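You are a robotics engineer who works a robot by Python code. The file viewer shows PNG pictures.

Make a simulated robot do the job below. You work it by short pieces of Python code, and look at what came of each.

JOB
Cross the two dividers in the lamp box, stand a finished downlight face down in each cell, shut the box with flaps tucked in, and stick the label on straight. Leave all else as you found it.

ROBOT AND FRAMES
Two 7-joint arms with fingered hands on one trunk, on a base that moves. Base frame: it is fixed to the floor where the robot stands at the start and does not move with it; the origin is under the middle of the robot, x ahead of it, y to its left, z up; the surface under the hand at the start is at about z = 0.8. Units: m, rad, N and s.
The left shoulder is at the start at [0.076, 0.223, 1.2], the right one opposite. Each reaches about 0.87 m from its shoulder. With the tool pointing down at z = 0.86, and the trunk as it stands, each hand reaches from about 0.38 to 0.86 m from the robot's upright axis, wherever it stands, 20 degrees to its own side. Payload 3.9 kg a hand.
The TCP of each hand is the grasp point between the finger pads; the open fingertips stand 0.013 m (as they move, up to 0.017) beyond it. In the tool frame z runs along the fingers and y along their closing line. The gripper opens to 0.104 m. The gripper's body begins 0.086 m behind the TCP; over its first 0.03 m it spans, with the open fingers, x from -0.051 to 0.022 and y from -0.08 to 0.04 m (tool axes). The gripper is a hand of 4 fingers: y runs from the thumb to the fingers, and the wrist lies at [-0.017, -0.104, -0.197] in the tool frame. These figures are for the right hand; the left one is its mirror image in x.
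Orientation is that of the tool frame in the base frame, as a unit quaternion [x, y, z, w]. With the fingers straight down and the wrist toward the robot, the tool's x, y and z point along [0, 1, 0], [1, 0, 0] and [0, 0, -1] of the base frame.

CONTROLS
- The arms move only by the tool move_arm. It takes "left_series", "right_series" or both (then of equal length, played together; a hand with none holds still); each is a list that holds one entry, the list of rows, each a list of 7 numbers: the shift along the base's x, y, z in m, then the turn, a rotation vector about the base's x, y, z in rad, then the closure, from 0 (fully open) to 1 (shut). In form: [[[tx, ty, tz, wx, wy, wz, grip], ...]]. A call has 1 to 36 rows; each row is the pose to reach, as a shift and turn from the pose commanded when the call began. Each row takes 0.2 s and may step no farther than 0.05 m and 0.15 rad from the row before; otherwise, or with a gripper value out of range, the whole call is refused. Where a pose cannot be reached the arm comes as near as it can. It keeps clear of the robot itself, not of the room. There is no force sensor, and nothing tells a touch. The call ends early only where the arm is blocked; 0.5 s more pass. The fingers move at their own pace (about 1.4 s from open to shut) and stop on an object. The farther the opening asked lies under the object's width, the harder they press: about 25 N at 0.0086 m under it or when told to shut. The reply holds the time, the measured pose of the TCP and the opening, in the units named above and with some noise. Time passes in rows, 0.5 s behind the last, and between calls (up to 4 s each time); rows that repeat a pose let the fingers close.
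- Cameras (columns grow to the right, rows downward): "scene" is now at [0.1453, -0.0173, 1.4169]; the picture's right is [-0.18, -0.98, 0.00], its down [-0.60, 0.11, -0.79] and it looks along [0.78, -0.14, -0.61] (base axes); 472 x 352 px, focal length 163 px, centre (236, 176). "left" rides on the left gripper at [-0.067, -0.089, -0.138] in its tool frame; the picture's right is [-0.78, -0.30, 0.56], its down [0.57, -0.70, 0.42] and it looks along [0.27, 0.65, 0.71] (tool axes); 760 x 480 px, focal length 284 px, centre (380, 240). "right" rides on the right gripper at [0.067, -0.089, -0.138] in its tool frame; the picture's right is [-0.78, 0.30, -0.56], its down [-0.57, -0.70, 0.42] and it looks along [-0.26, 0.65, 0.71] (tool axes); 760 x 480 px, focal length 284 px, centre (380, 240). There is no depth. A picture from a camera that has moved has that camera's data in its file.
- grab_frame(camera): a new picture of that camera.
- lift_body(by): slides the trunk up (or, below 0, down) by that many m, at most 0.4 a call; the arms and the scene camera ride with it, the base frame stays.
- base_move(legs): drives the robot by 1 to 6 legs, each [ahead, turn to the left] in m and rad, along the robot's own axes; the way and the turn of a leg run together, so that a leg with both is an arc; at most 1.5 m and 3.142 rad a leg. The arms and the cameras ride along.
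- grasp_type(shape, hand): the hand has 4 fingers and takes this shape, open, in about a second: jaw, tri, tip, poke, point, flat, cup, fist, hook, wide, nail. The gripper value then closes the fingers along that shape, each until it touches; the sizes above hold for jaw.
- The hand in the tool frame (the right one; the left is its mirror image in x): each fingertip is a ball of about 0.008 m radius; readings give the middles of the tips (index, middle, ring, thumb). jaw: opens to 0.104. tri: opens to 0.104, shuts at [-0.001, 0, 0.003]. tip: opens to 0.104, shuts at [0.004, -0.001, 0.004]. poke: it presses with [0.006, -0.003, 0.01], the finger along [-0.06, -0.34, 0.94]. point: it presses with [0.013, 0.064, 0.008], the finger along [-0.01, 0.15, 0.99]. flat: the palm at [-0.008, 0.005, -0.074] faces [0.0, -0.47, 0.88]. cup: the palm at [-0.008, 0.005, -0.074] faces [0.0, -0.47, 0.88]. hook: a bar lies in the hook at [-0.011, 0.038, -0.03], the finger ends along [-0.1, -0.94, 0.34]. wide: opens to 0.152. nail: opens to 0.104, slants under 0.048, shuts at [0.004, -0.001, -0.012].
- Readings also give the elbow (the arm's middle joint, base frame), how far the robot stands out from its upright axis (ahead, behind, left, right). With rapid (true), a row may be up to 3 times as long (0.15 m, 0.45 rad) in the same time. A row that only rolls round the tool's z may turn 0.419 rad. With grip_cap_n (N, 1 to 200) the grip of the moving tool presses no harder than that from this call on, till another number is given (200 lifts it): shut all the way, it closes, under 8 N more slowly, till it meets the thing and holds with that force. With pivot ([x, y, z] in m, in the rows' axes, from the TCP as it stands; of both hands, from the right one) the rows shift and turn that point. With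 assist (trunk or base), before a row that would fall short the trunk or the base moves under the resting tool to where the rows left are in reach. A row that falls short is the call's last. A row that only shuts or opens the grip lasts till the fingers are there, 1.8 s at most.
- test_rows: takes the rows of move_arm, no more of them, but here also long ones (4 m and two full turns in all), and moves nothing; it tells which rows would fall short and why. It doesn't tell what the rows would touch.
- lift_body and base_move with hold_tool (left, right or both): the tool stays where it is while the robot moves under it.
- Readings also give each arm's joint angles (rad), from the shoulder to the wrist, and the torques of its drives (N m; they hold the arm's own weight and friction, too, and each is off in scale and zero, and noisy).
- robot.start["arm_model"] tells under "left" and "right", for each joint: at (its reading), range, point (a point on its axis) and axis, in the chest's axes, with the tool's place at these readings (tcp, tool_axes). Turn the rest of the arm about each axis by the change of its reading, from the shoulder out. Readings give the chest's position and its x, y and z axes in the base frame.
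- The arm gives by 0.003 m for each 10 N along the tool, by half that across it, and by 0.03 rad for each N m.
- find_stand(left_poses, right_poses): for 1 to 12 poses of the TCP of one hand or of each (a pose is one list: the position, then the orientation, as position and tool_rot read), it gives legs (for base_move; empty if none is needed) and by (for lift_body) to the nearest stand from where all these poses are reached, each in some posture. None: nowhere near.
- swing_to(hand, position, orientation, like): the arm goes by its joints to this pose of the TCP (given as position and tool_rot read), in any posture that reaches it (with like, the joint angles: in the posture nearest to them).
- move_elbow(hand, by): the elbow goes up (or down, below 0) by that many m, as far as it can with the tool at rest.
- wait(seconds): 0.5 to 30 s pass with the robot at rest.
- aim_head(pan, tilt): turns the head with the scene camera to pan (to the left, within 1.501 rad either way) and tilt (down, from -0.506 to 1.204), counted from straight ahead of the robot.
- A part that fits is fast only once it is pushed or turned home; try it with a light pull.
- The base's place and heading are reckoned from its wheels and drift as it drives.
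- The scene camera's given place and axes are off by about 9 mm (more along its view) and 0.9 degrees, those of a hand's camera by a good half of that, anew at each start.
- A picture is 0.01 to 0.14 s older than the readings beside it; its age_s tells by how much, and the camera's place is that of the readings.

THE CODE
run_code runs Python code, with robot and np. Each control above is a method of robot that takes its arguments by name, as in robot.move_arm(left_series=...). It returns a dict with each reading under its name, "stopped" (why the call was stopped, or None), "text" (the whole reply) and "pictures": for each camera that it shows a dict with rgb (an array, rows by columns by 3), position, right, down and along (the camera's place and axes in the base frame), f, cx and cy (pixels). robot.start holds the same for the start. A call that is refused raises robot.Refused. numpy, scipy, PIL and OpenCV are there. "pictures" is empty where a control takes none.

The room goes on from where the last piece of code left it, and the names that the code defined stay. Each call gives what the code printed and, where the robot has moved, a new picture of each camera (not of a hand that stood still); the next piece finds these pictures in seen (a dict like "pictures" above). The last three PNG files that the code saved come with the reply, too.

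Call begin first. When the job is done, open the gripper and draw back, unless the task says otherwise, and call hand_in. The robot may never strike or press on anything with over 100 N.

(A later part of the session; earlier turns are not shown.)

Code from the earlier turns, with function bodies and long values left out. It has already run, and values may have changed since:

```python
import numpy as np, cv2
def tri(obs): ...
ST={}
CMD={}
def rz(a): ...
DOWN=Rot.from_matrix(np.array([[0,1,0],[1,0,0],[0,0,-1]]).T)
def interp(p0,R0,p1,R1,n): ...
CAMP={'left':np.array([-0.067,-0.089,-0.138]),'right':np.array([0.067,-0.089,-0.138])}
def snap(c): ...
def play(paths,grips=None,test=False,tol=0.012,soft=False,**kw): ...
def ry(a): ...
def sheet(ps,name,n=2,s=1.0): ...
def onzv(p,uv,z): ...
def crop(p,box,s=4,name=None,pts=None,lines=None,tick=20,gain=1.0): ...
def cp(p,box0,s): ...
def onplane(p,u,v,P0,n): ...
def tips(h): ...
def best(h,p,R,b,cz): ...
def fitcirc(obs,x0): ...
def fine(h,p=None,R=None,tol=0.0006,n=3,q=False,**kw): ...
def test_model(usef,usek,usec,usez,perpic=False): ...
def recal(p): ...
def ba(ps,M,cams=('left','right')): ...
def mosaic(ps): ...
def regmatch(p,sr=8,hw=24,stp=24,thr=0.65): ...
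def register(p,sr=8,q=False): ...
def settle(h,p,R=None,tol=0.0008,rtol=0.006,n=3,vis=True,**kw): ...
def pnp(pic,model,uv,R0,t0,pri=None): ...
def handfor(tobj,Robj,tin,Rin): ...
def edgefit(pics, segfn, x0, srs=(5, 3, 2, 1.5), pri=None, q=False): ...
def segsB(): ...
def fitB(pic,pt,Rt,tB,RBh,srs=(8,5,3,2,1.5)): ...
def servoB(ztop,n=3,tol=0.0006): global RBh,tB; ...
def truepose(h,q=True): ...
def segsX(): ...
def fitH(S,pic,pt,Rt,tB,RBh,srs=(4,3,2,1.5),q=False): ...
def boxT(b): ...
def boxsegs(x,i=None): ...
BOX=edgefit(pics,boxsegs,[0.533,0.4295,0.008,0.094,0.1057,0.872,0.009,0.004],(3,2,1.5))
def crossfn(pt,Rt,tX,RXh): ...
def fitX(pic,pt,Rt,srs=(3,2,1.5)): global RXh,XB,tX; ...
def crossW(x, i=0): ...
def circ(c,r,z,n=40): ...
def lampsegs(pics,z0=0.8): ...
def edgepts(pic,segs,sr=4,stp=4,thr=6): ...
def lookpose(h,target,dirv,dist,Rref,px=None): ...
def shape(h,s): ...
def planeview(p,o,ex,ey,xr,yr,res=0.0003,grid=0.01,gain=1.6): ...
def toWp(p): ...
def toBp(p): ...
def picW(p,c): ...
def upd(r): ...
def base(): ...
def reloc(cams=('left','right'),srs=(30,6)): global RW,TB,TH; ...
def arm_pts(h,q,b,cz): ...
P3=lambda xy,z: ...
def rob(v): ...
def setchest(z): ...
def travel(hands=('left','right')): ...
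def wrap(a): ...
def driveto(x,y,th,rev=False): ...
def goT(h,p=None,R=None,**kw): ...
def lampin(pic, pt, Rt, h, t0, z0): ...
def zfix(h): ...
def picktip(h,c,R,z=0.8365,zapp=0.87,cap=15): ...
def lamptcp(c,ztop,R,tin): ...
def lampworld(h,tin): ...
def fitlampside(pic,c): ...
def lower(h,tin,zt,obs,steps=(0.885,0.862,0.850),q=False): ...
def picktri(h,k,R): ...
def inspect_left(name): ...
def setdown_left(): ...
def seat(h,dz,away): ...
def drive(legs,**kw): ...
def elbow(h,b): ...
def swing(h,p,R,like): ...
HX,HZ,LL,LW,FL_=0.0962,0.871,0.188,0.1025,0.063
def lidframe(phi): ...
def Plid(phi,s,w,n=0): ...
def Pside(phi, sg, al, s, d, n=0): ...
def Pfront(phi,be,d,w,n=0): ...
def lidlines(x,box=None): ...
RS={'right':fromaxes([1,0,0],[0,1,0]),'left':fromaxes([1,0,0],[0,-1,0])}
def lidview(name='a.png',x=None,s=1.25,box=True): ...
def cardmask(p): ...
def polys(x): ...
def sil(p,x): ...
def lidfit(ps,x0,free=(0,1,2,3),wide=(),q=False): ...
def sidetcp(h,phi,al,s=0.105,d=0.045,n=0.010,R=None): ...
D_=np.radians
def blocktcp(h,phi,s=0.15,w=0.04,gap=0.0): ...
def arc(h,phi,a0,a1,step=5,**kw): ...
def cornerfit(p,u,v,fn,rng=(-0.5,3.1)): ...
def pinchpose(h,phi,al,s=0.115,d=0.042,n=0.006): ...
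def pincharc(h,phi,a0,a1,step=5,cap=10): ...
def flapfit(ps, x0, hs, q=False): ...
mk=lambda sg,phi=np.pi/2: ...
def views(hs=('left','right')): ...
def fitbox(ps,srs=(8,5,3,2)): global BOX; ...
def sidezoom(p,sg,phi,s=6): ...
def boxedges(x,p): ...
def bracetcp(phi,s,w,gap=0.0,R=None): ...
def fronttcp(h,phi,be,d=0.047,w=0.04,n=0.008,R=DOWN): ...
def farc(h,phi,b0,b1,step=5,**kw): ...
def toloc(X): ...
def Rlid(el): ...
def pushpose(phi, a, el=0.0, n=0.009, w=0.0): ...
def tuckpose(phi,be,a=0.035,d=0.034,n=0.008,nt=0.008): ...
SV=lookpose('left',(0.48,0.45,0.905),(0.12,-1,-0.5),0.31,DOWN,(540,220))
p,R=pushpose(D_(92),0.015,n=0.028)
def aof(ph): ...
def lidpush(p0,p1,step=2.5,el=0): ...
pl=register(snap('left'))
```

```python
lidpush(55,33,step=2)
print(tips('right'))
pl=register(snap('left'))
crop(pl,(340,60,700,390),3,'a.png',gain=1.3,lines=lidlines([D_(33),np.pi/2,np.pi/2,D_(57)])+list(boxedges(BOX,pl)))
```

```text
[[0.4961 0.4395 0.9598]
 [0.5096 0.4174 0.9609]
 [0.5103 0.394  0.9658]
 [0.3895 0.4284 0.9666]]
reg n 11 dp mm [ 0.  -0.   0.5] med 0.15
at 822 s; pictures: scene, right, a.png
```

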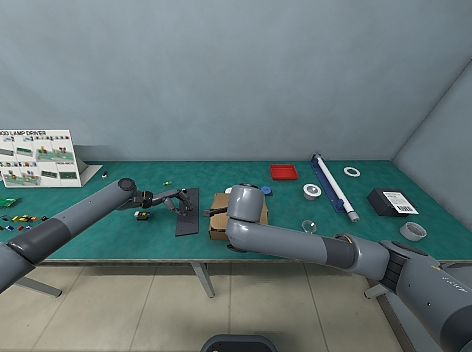

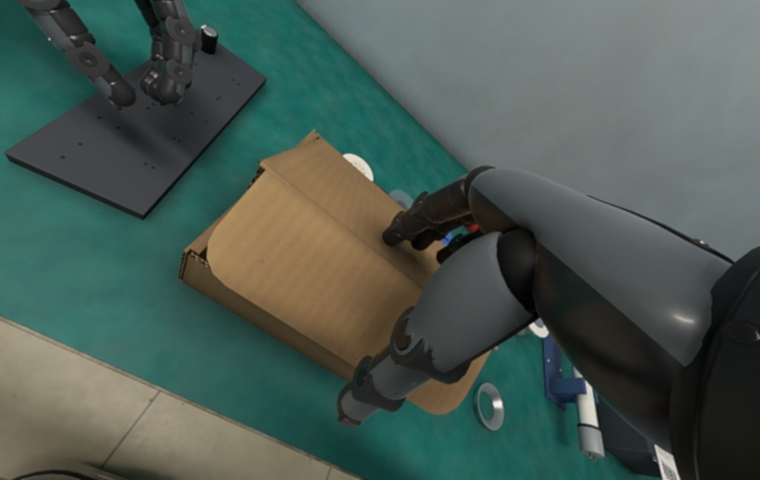

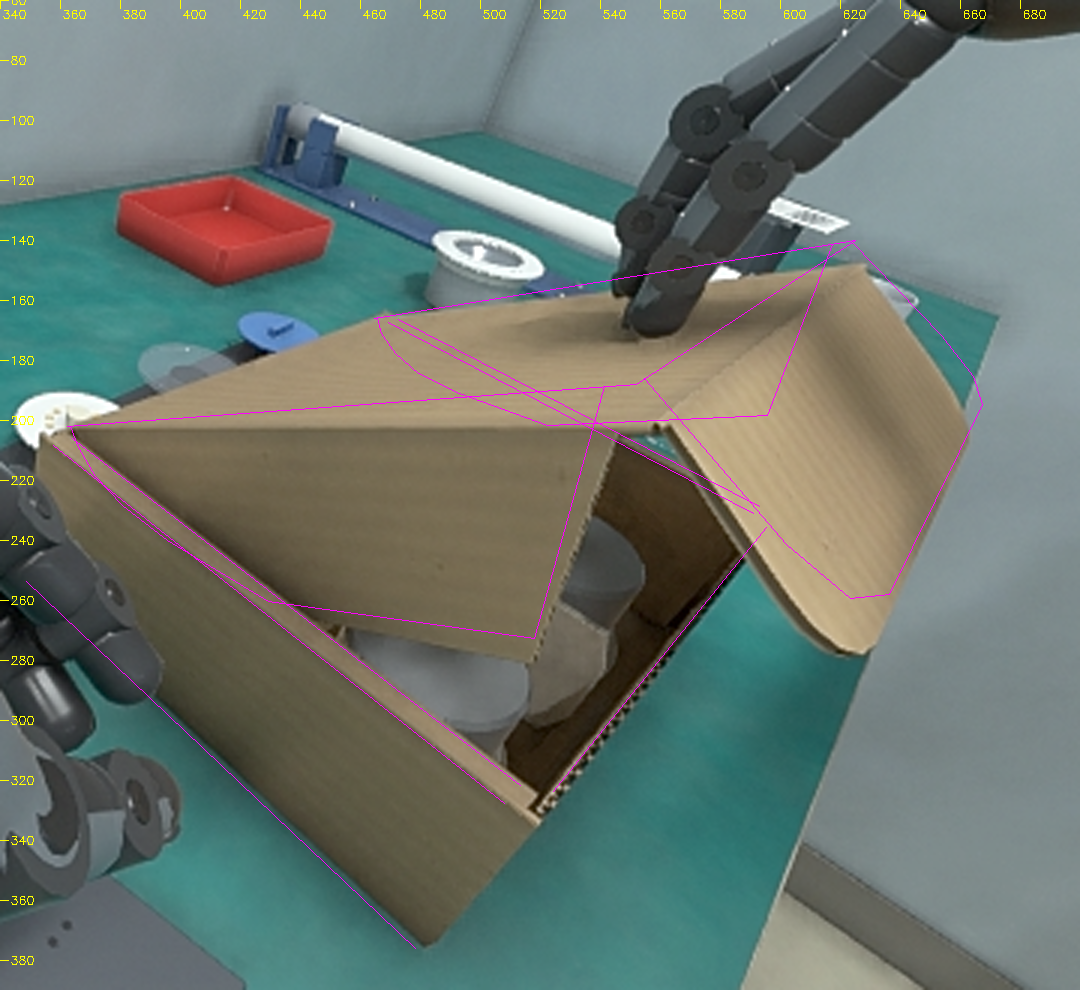

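```python
pr=register(snap('right'))
sheet([crop(pl,(520,130,680,300),5,gain=1.3),crop(pr,(170,120,330,290),5,gain=1.3)],'a.png')
print(pl['position'],pr['position'])
```

```text
reg n 40 dp mm [-1.  -0.2  1.2] med 0.14
[0.4492 0.7218 1.0415] [0.3612 0.5052 1.0998]
at 822 s; pictures: a.png
```

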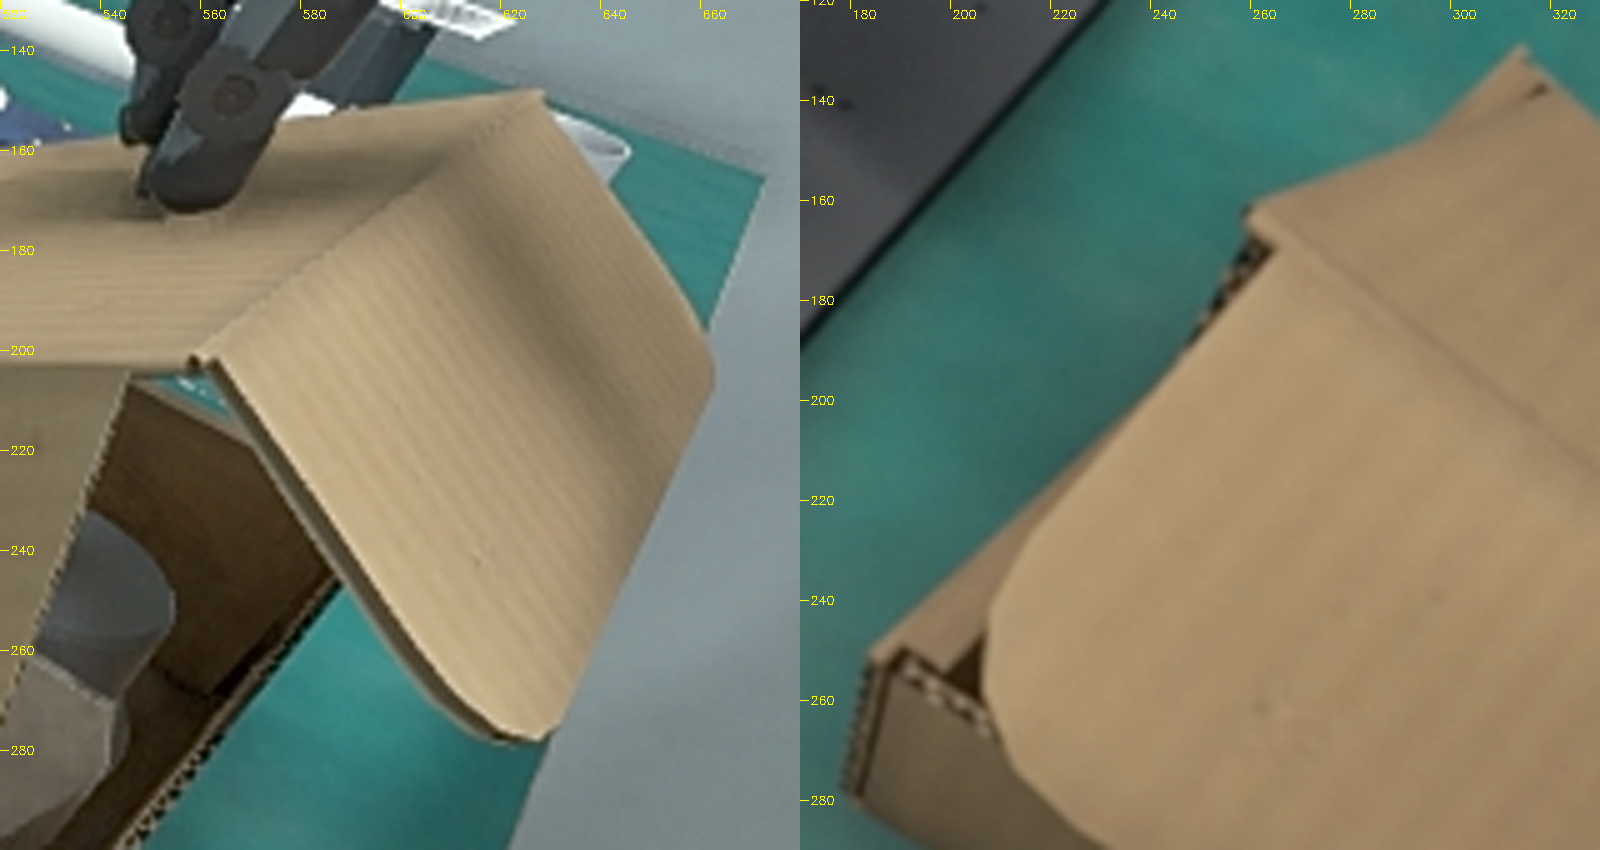

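```python
A,e=tri([(pl,563,201.5),(pr,265.5,168.5)]);A=toloc(A);print(A,e)
B,e=tri([(pl,630,276),(pr,213,274)]);B=toloc(B);print(B,e)
v=A-[HX,0,HZ];print('phi',np.degrees(np.arctan2(v[2],-v[0])),'LL',np.hypot(v[0],v[2]))
u=B-A;print('el',np.degrees(np.arctan2(u[2],-u[0])),'FL',np.hypot(u[0],u[2]))
for a,b in[((183,251.5),(519,333.5))]:
    X,e=tri([(pr,*a),(pl,*b)]);print(toloc(X),e)
```

```text
[-0.0702  0.0986  0.9674] [array([0.1, 0.2]), array([ 0.2, -0.2])]
[-0.123   0.0841  0.9394] [array([0.9, 1. ]), array([ 1.2, -0.8])]
phi 30.09221994700401 LL 0.19233914108442648
el -28.029417084017016 FL 0.05975253086893738
[-0.0983  0.1148  0.8729] [array([ 1.5, -0.9]), array([0.8, 1.4])]
at 822 s; pictures: none, as the robot has not moved
```

```python
p,R,g,el=tuckpose(D_(30),D_(58),nt=0.020)
p0,R0=CMD['right'];n=14
pl_=interp(p0,R0,p,R,n)
play({'right':pl_},{'right':list(np.linspace(0,g,n+1)[1:])},grip_cap_n=15)
print(tips('right'),boxT(BOX)(Plid(D_(30),LL-0.035,0,-0.008)),boxT(BOX)(Pfront(D_(30),D_(58),0.034,0,0.02)))
def tuck(seq,**kw):
    q=[tuckpose(D_(a),D_(b),nt=n_,**kw) for a,b,n_ in seq];q+=[q[-1]]
    play({'right':[(x[0],x[1]) for x in q]},{'right':[x[2] for x in q]})
    a,b,n_=seq[-1];print('tips',np.round([toloc(t) for t in tips('right')],4).tolist(),'want',Plid(D_(a),LL-0.035,0,-0.008),Pfront(D_(a),D_(b),0.034,0,n_))
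tuck([(30,58,0.016),(30,58,0.012)]+[(30,b,0.011) for b in np.arange(62,99,4)])
pl=register(snap('left'))
crop(pl,(340,60,700,390),3,'a.png',gain=1.3,lines=lidlines([D_(30),np.pi/2,np.pi/2,D_(98)])+list(boxedges(BOX,pl)))
```

```text
[[0.5042 0.4394 0.952 ]
 [0.5034 0.42   0.9531]
 [0.5042 0.3965 0.9582]
 [0.4298 0.4295 0.9682]] [0.5047 0.4323 0.9544] [0.431  0.4337 0.9667]
tips [[-0.0358, 0.0044, 0.9518], [-0.0346, -0.0152, 0.9533], [-0.0346, -0.0358, 0.9577], [-0.0951, -0.0059, 0.9374]] want [-0.0323  0.      0.9544] [-0.0895  0.      0.9376]
reg n 11 dp mm [-0.6  1.3  1.1] med 0.16
at 828 s; pictures: scene, right, a.png
```

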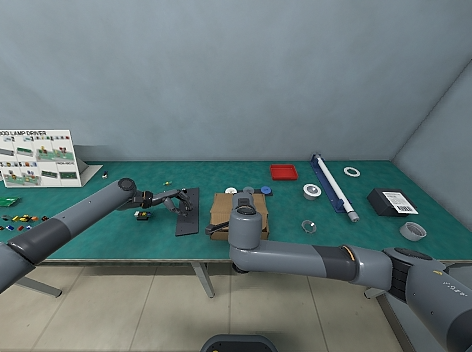

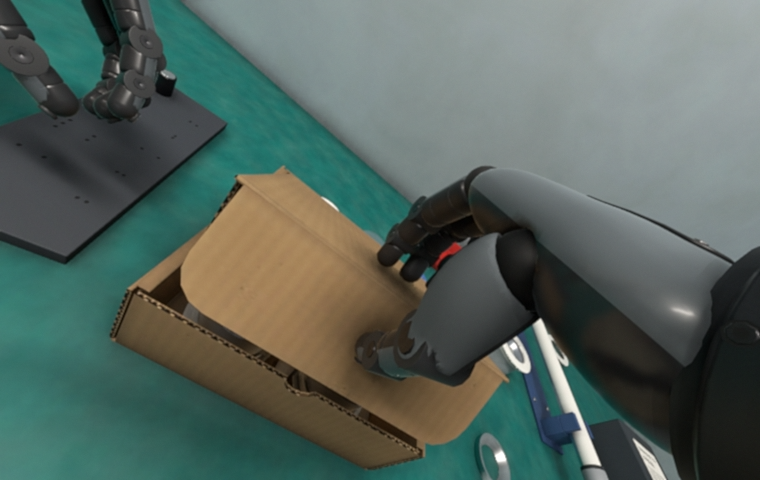

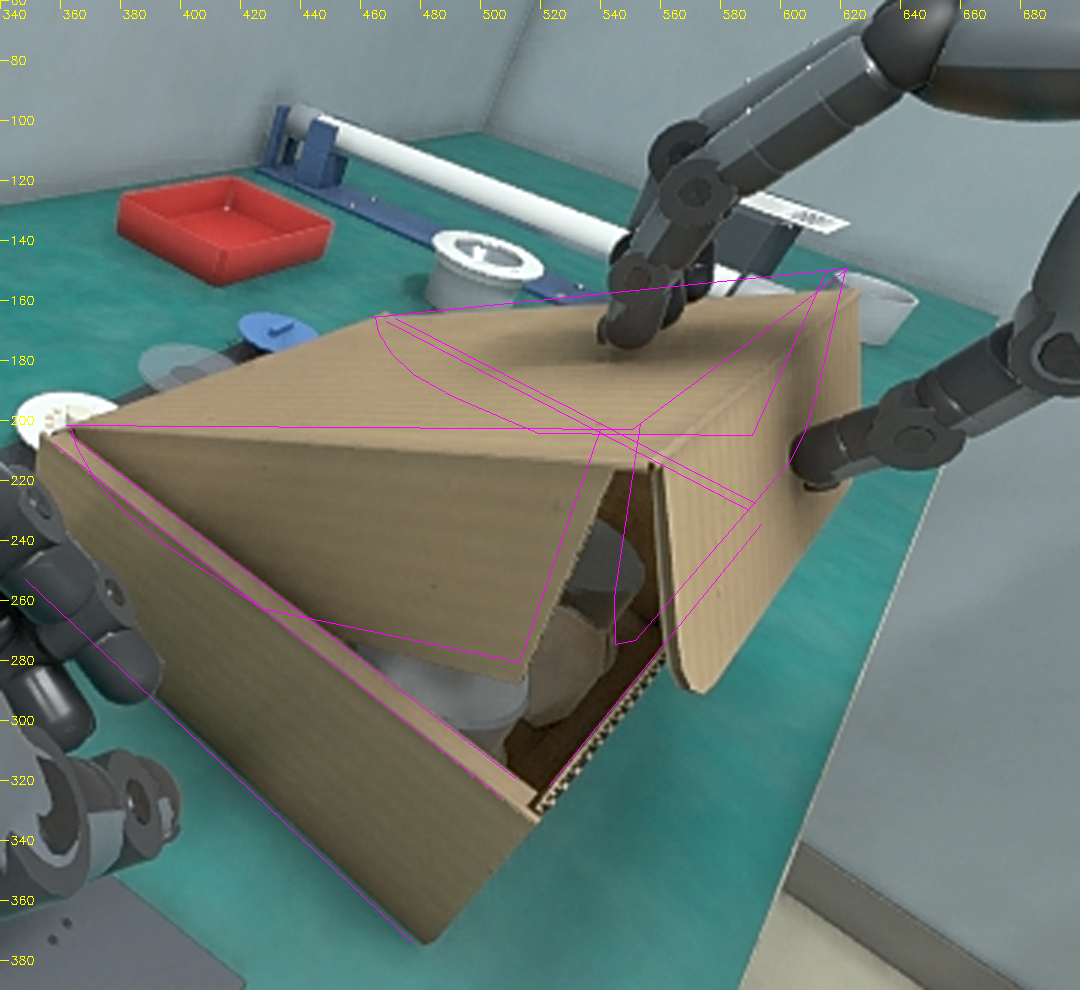

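```python
def Fo(x,d,w,n=0.003):
    phi,be,Lh,Fl=x[:4];es,ni=lidframe(phi);ef=es*np.cos(be)+ni*np.sin(be);no=es*np.sin(be)-ni*np.cos(be)
    return Plid(phi,Lh,w,0.0015)+ef*d+no*n
def flapsegs(x):
    phi=x[0];Fl=x[3]
    S=[[Fo(x,0.003,0.0985),Fo(x,0.04,0.0985)],[Fo(x,Fl,0.075),Fo(x,Fl,0.02)],[Fo(x,Fl,-0.04),Fo(x,Fl,-0.075)],[Fo(x,0.003,-0.0985),Fo(x,0.03,-0.0985)],
       [Plid(phi,0.06,LW,-0.0015),Plid(phi,0.18,LW,-0.0015)],[Plid(phi,0.12,-LW,-0.0015),Plid(phi,0.185,-LW,-0.0015)]]
    return np.array([boxT(BOX)(np.array(s)) for s in S])
def flapfit(ps,x0,use=None,srs=(7,4,2.5,1.5),pri=(1,1,0.002,0.002)):
    use=use or [[0,1,2,3,4,5],[0,1]]
    x=edgefit(ps,lambda x,i:flapsegs(x)[use[i]],x0,srs,pri=pri)
    print('phi,be',np.degrees(x[:2]).round(1),'Lh,Fl',x[2:],'tip outer',Fo(x,x[3],0)-[0,0,HZ])
    return x
pr=register(snap('right'))
XF=flapfit([pl,pr],[D_(27.3),D_(86),0.1895,0.061])
sheet([crop(pl,(500,130,680,330),4,gain=1.3,lines=flapsegs(XF)),crop(pr,(110,160,330,400),4,gain=1.3,lines=flapsegs(XF))],'a.png')
```

```text
reg n 32 dp mm [-0.8  1.4  2.5] med 0.17
edgefit n 127 med 0.24 inl 0.88
phi,be [27.1 82.8] Lh,Fl [0.1897 0.0591] tip outer [-0.1092  0.      0.0378]
at 828 s; pictures: a.png
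```

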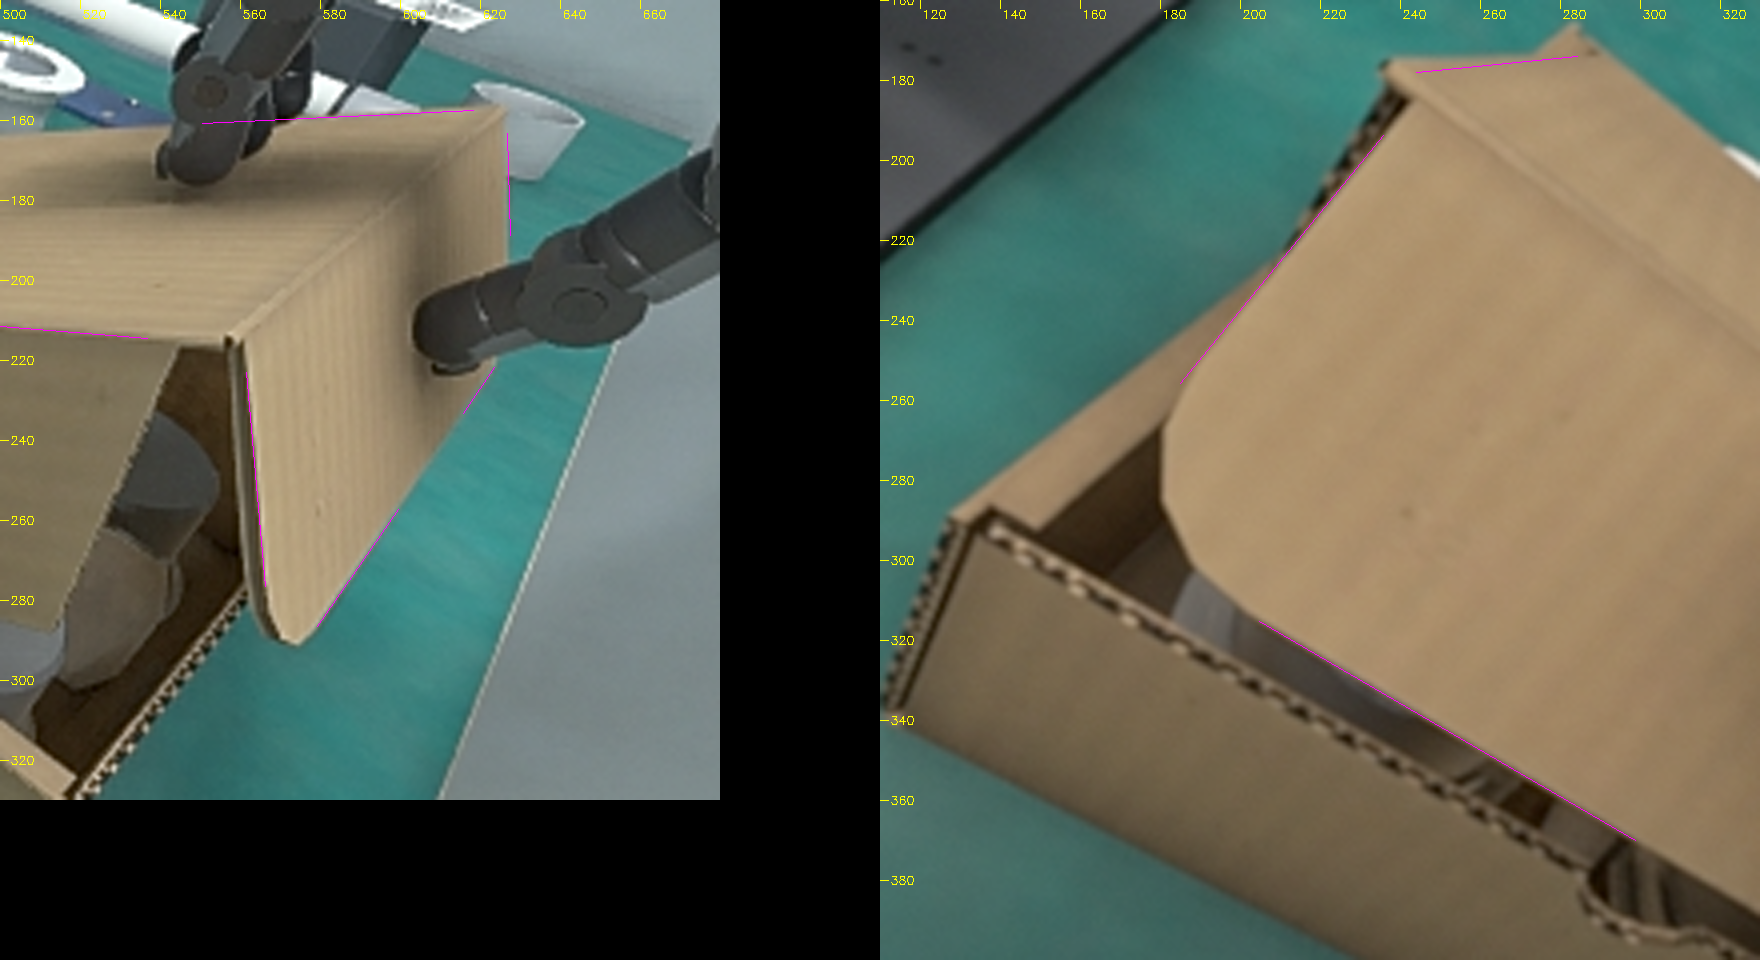

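```python
tuck([(30,102,0.011),(29.5,106,0.011),(29,110,0.011),(28,113,0.011),(27,116,0.011)])
def meas(phi,be,use=None):
    global pl,pr,XF
    pl=register(snap('left'),q=True);pr=register(snap('right'),q=True)
    best_=None
    for db in(-8,-4,0,4,8):
        x0=np.array([D_(phi),D_(be+db),0.1897,0.0591]);us=use or [[0,1,2,3,4,5],[0,1]]
        x=edgefit([pl,pr],lambda x,i:flapsegs(x)[us[i]],x0,(6,4,2.5,1.5),pri=(1,1,0.0003,0.0003),q=True)
        print(np.degrees(x[:2]).round(1),end=' ')
        if db==0: XF=x
    print('\ntip outer',Fo(XF,XF[3],0)-[0,0,HZ])
    L=list(flapsegs(XF))+list(boxedges(BOX,pl))
    sheet([crop(pl,(480,150,660,350),4,gain=1.3,lines=L),crop(pr,(60,150,380,420),3,gain=1.3,lines=L)],'a.png')
meas(24.5,100)
```

```text
tips [[-0.0414, 0.0057, 0.9469], [-0.0369, -0.0144, 0.949], [-0.0447, -0.0347, 0.9503], [-0.0889, -0.0058, 0.9245]] want [-0.0365  0.      0.9476] [-0.0829  0.      0.9225]
[25.  87.1] [25.  92.7] [25.  93.6] [25.  93.6] [25.  98.9] 
tip outer [-0.0958  0.      0.0205]
at 829 s; pictures: scene, right, a.png
```

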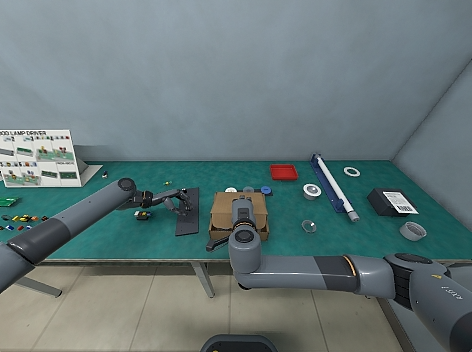

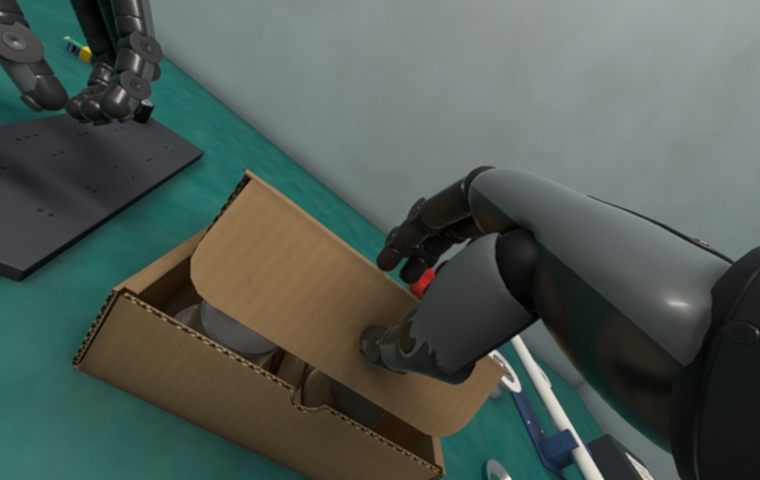

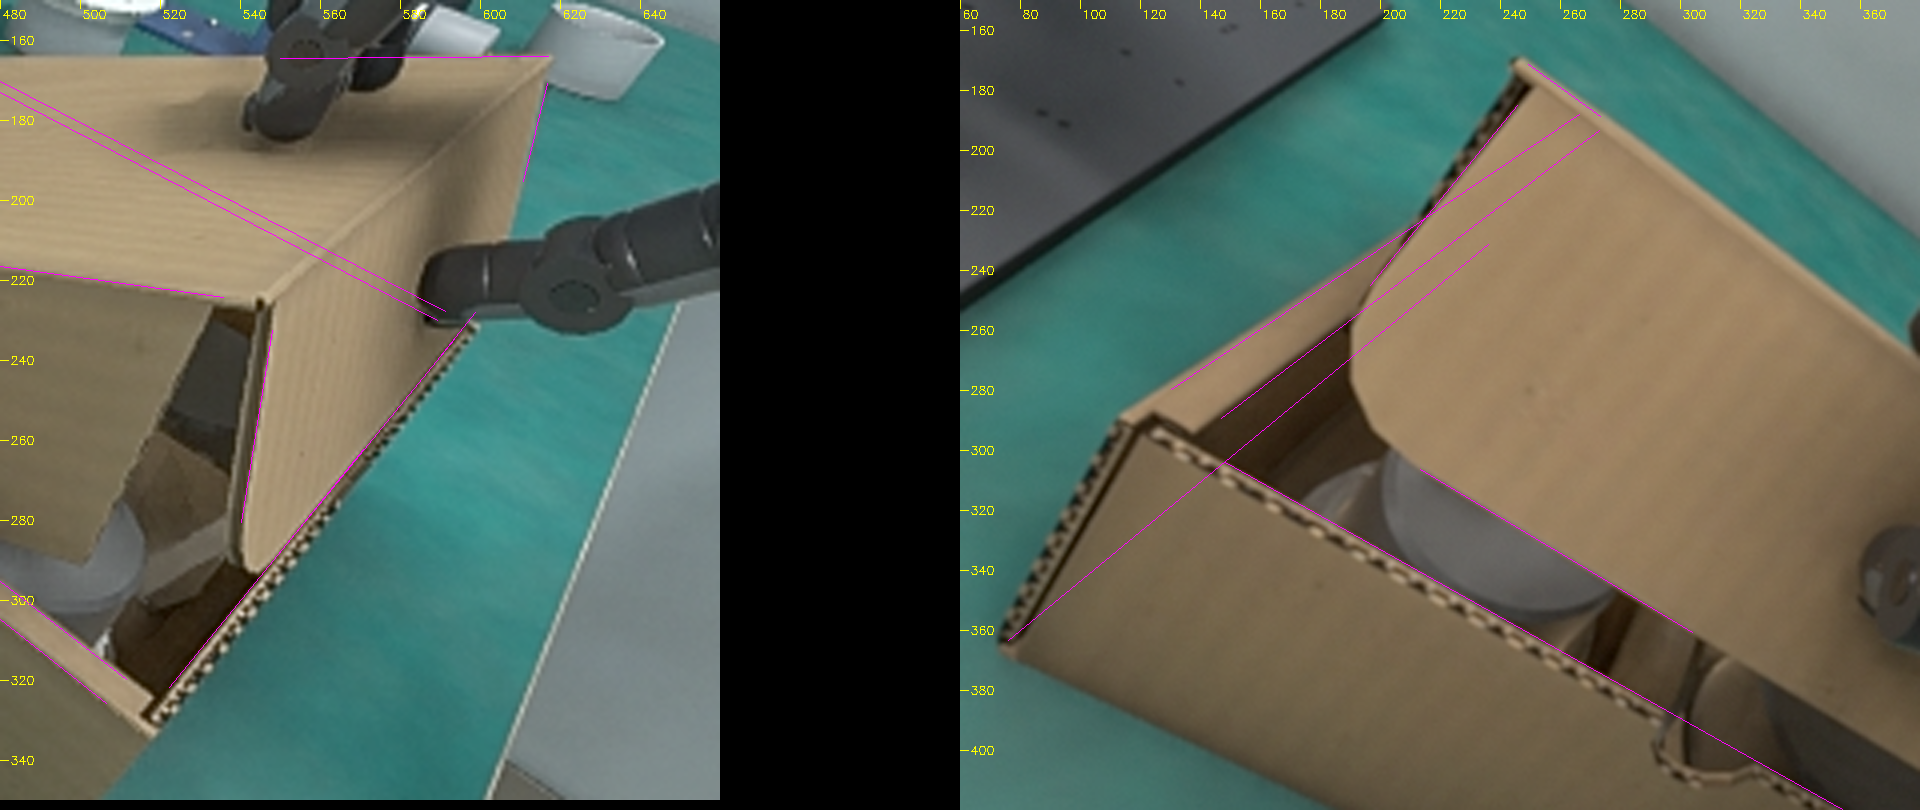

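```python
tuck([(26.5,119,0.011),(26,122,0.011),(25,123,0.011),(24,123,0.011),(23,123,0.011)])
meas(20.8,98)
```

```text
tips [[-0.0447, 0.006, 0.938], [-0.0407, -0.0141, 0.9407], [-0.0486, -0.0343, 0.9411], [-0.0888, -0.0048, 0.9093]] want [-0.0415  0.      0.9381] [-0.0818  0.      0.9091]
[20.8 92.7] [20.8 89.3] [20.8 90.1] [20.8 90.1] [20.8 99.7] 
tip outer [-0.0962  0.      0.0115]
at 831 s; pictures: scene, right, a.png
```

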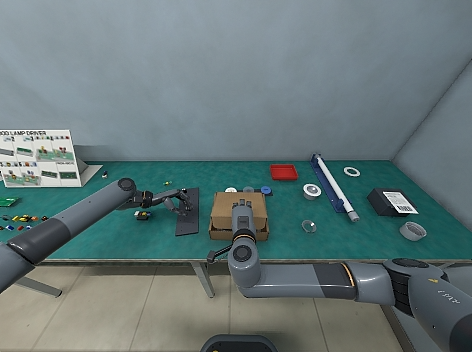

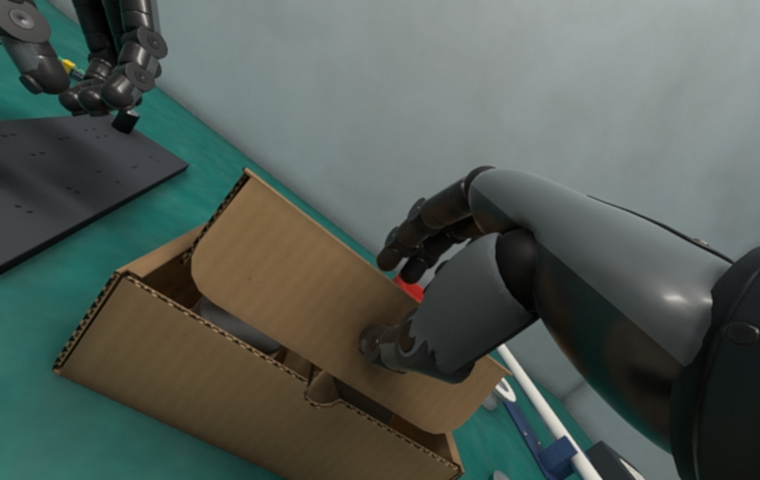

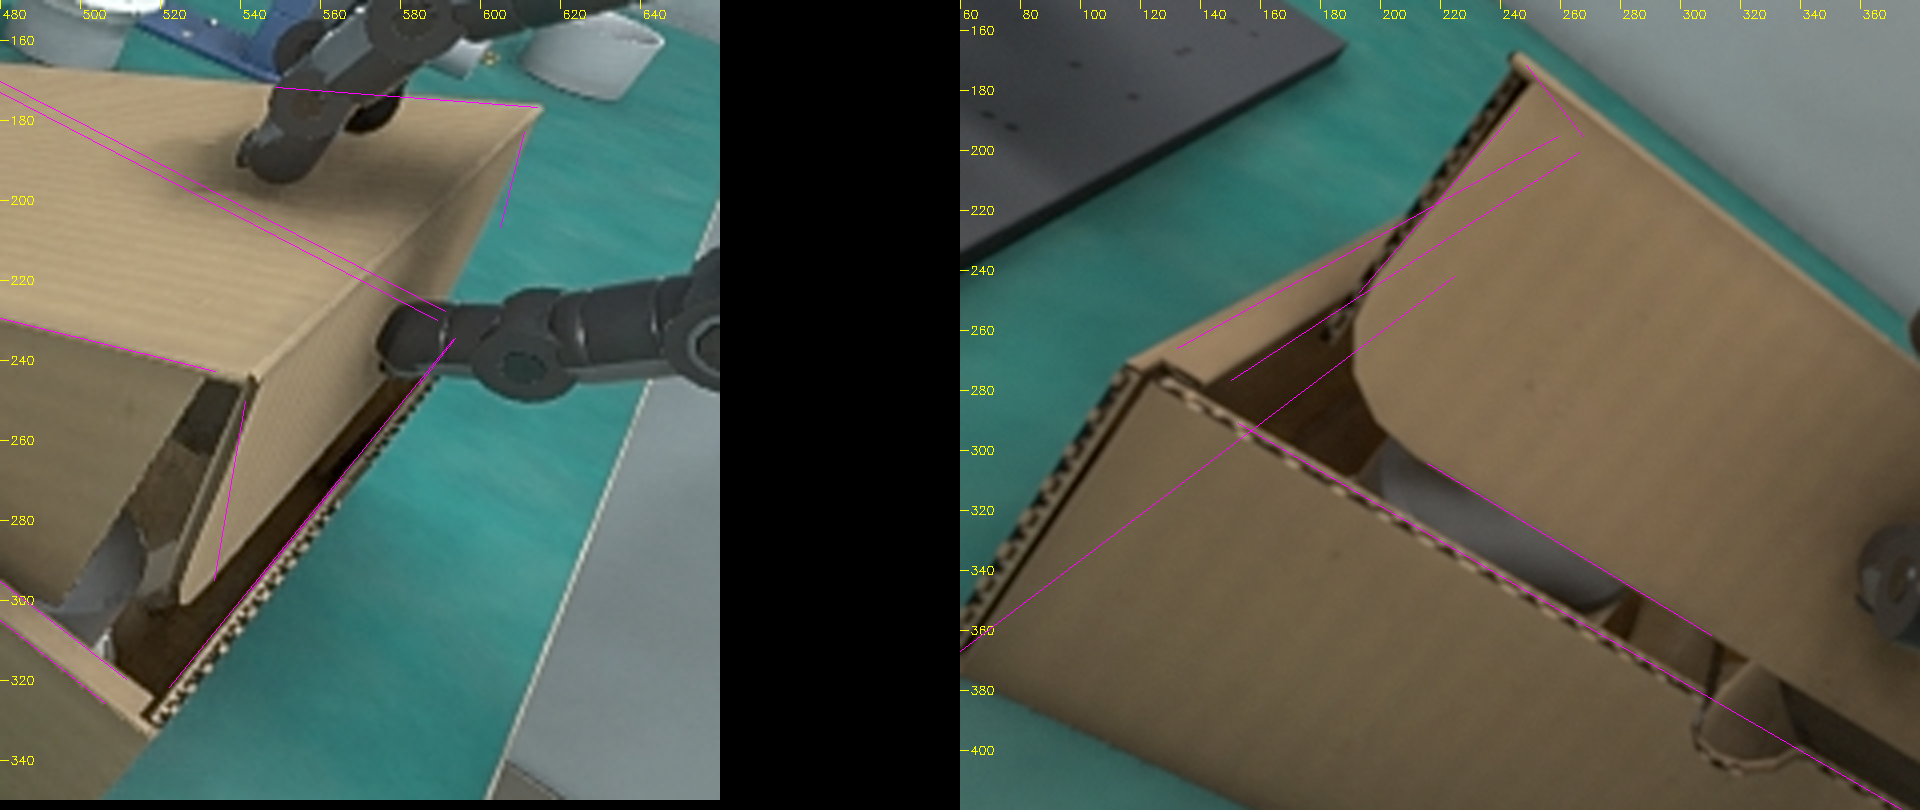

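```python
def meas(phi,be,use=None,new=True):
    global pl,pr,XF
    if new: pl=register(snap('left'),q=True);pr=register(snap('right'),q=True)
    us=use or [[0,1,2,3,4,5],[0,1]];K=[0.1897,0.0591]
    for db in(-6,-3,0,3,6):
        x=edgefit([pl,pr],lambda x,i:flapsegs(np.r_[x,K])[us[i]],[D_(phi),D_(be+db)],(6,4,2.5,1.5),q=True)
        print(np.degrees(x[:2]).round(1),end=' ')
        if db==0: XF=np.r_[x,K]
    print('\ntip outer',Fo(XF,XF[3],0)-[0,0,HZ])
    L=list(flapsegs(XF))+list(boxedges(BOX,pl))
    sheet([crop(pl,(480,150,660,350),4,gain=1.3,lines=L),crop(pr,(60,150,380,420),3,gain=1.3,lines=L)],'a.png')
meas(20.8,105,new=False)
```

```text
[ 20.7 104.6] [ 20.7 104.6] [ 20.7 104.6] [ 20.7 104.6] [ 20.8 113.8] 
tip outer [-0.0911  0.      0.0073]
at 831 s; pictures: a.png
```

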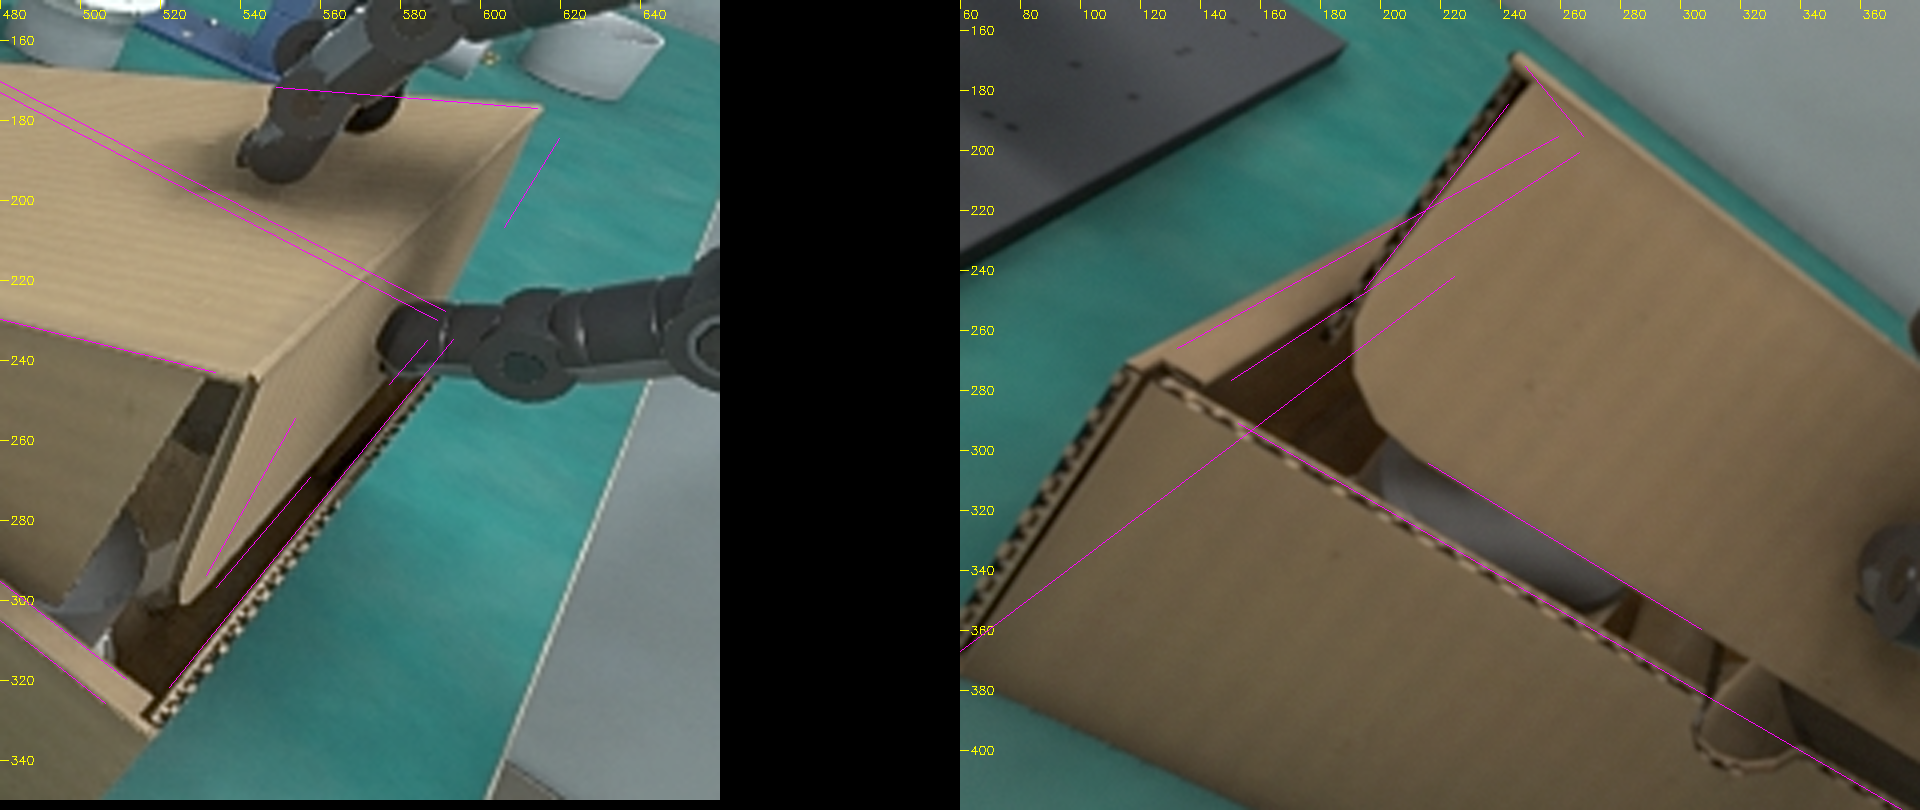

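```python
crop(pl,(330,130,650,390),4,'a.png',gain=1.3,lines=[boxT(BOX)(np.array([Plid(XF[0],0,LW),Plid(XF[0],0,-LW)]))])
```

```text
at 831 s; pictures: a.png
```

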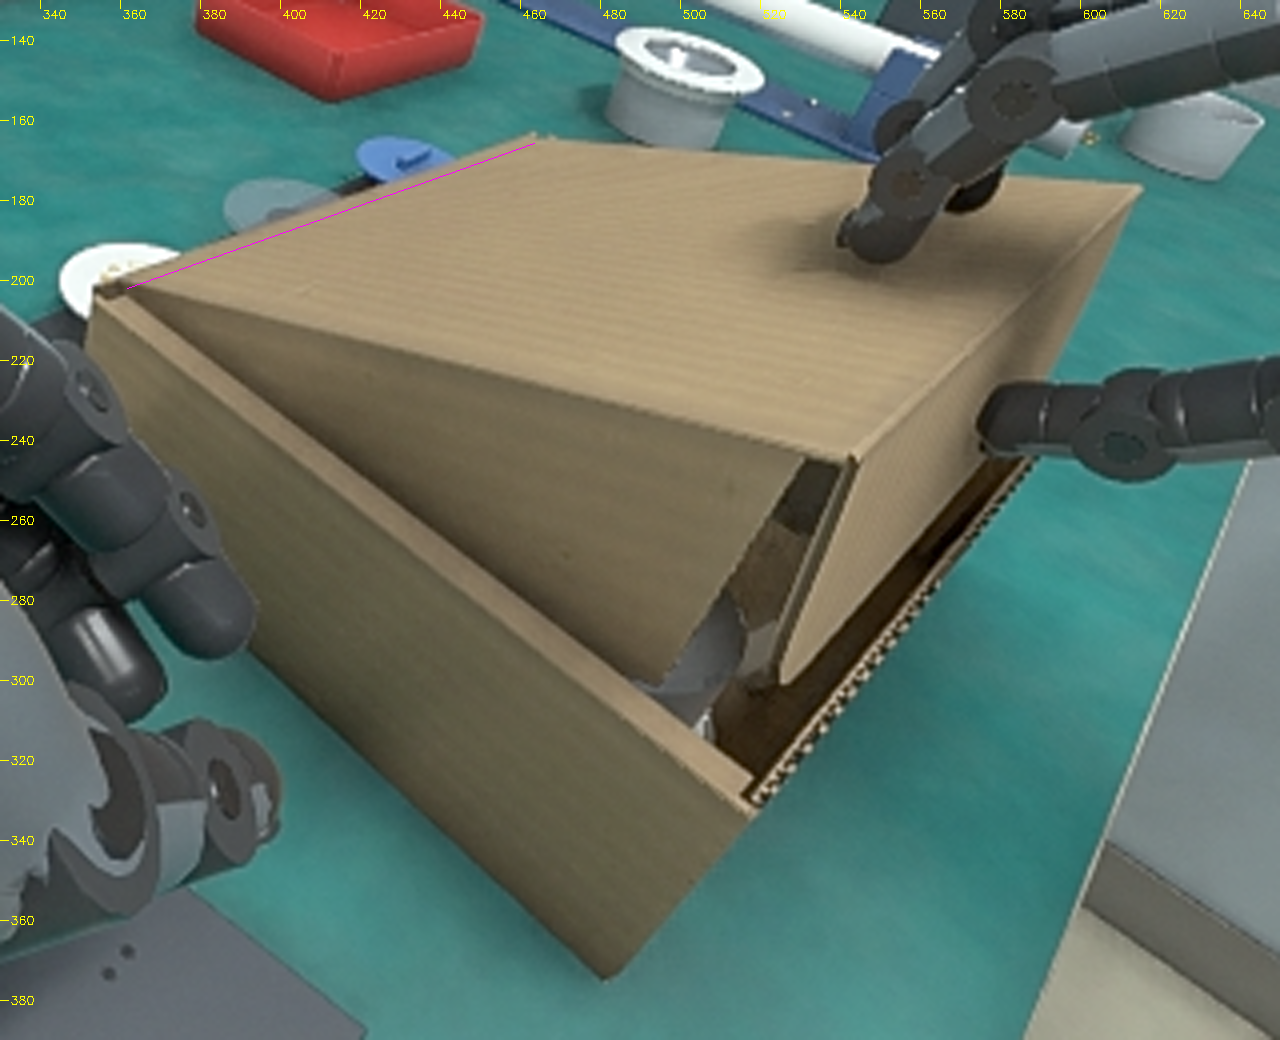

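```python
tuck([(a,122,0.011) for a in np.arange(22,15.9,-1)])
pl=register(snap('left'),q=True)
crop(pl,(330,130,650,390),4,'a.png',gain=1.3)
```

```text
tips [[-0.052, 0.0059, 0.9192], [-0.0483, -0.0142, 0.9223], [-0.0563, -0.0344, 0.9219], [-0.0926, -0.0048, 0.8859]] want [-0.0487  0.      0.9209] [-0.0857  0.      0.8871]
at 833 s; pictures: scene, right, a.png
```

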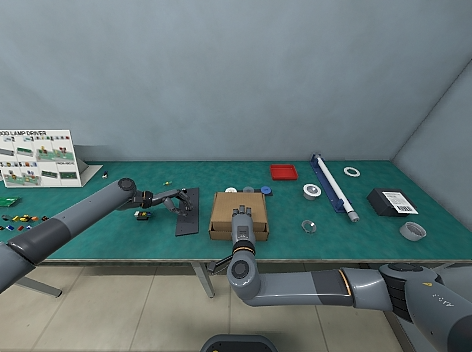

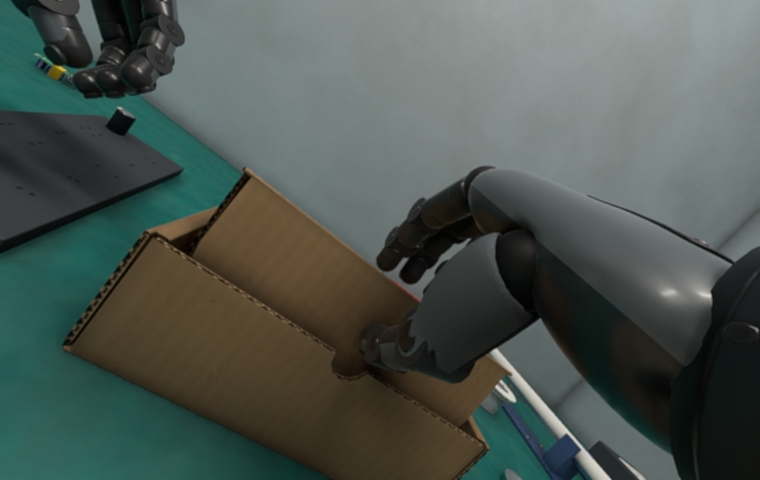

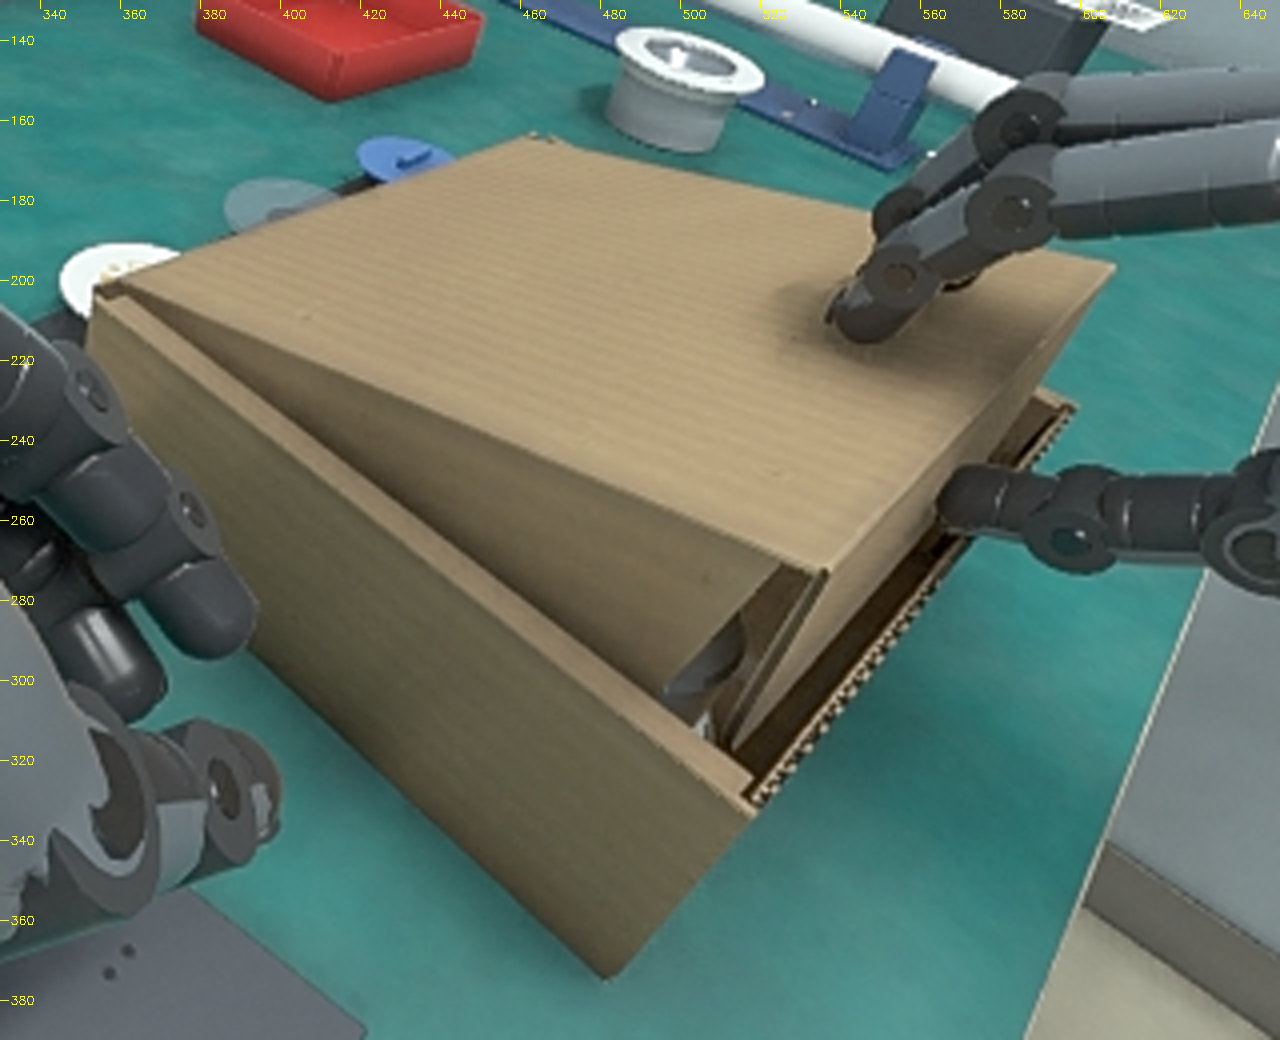

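```python
def fpose(phi,el,sep,a=0.035,n=0.008,w=0):
    R=Rlid(el);F=boxT(BOX)(Plid(phi,LL-a,w,-n));g=float(np.clip(1-(sep-0.016)/0.104,0,1))
    return F-R.apply([0,sep/2,0.004]),R,g
def fplay(seq):
    q=[fpose(D_(s[0]),D_(s[1]),*s[2:]) for s in seq];q+=[q[-1]]
    play({'right':[(x[0],x[1]) for x in q]},{'right':[x[2] for x in q]})
    print('tips',np.round([toloc(t) for t in tips('right')],4).tolist())
p,R,g,el=tuckpose(D_(16),D_(122),nt=0.011);sep=0.016+0.104*(1-g);print(np.degrees(el),sep)
fplay([(16-1.5*t,np.degrees(el)+(22-np.degrees(el))*t,sep+(0.085-sep)*t) for t in np.linspace(0,1,13)[1:]])
pl=register(snap('left'),q=True)
crop(pl,(330,130,650,390),4,'a.png',gain=1.3)
```

```text
42.336738680617394 0.050123778189393876
tips [[-0.0498, 0.0088, 0.9159], [-0.0501, -0.0128, 0.9163], [-0.0511, -0.034, 0.9213], [-0.1316, -0.0031, 0.8869]]
at 836 s; pictures: scene, right, a.png
```

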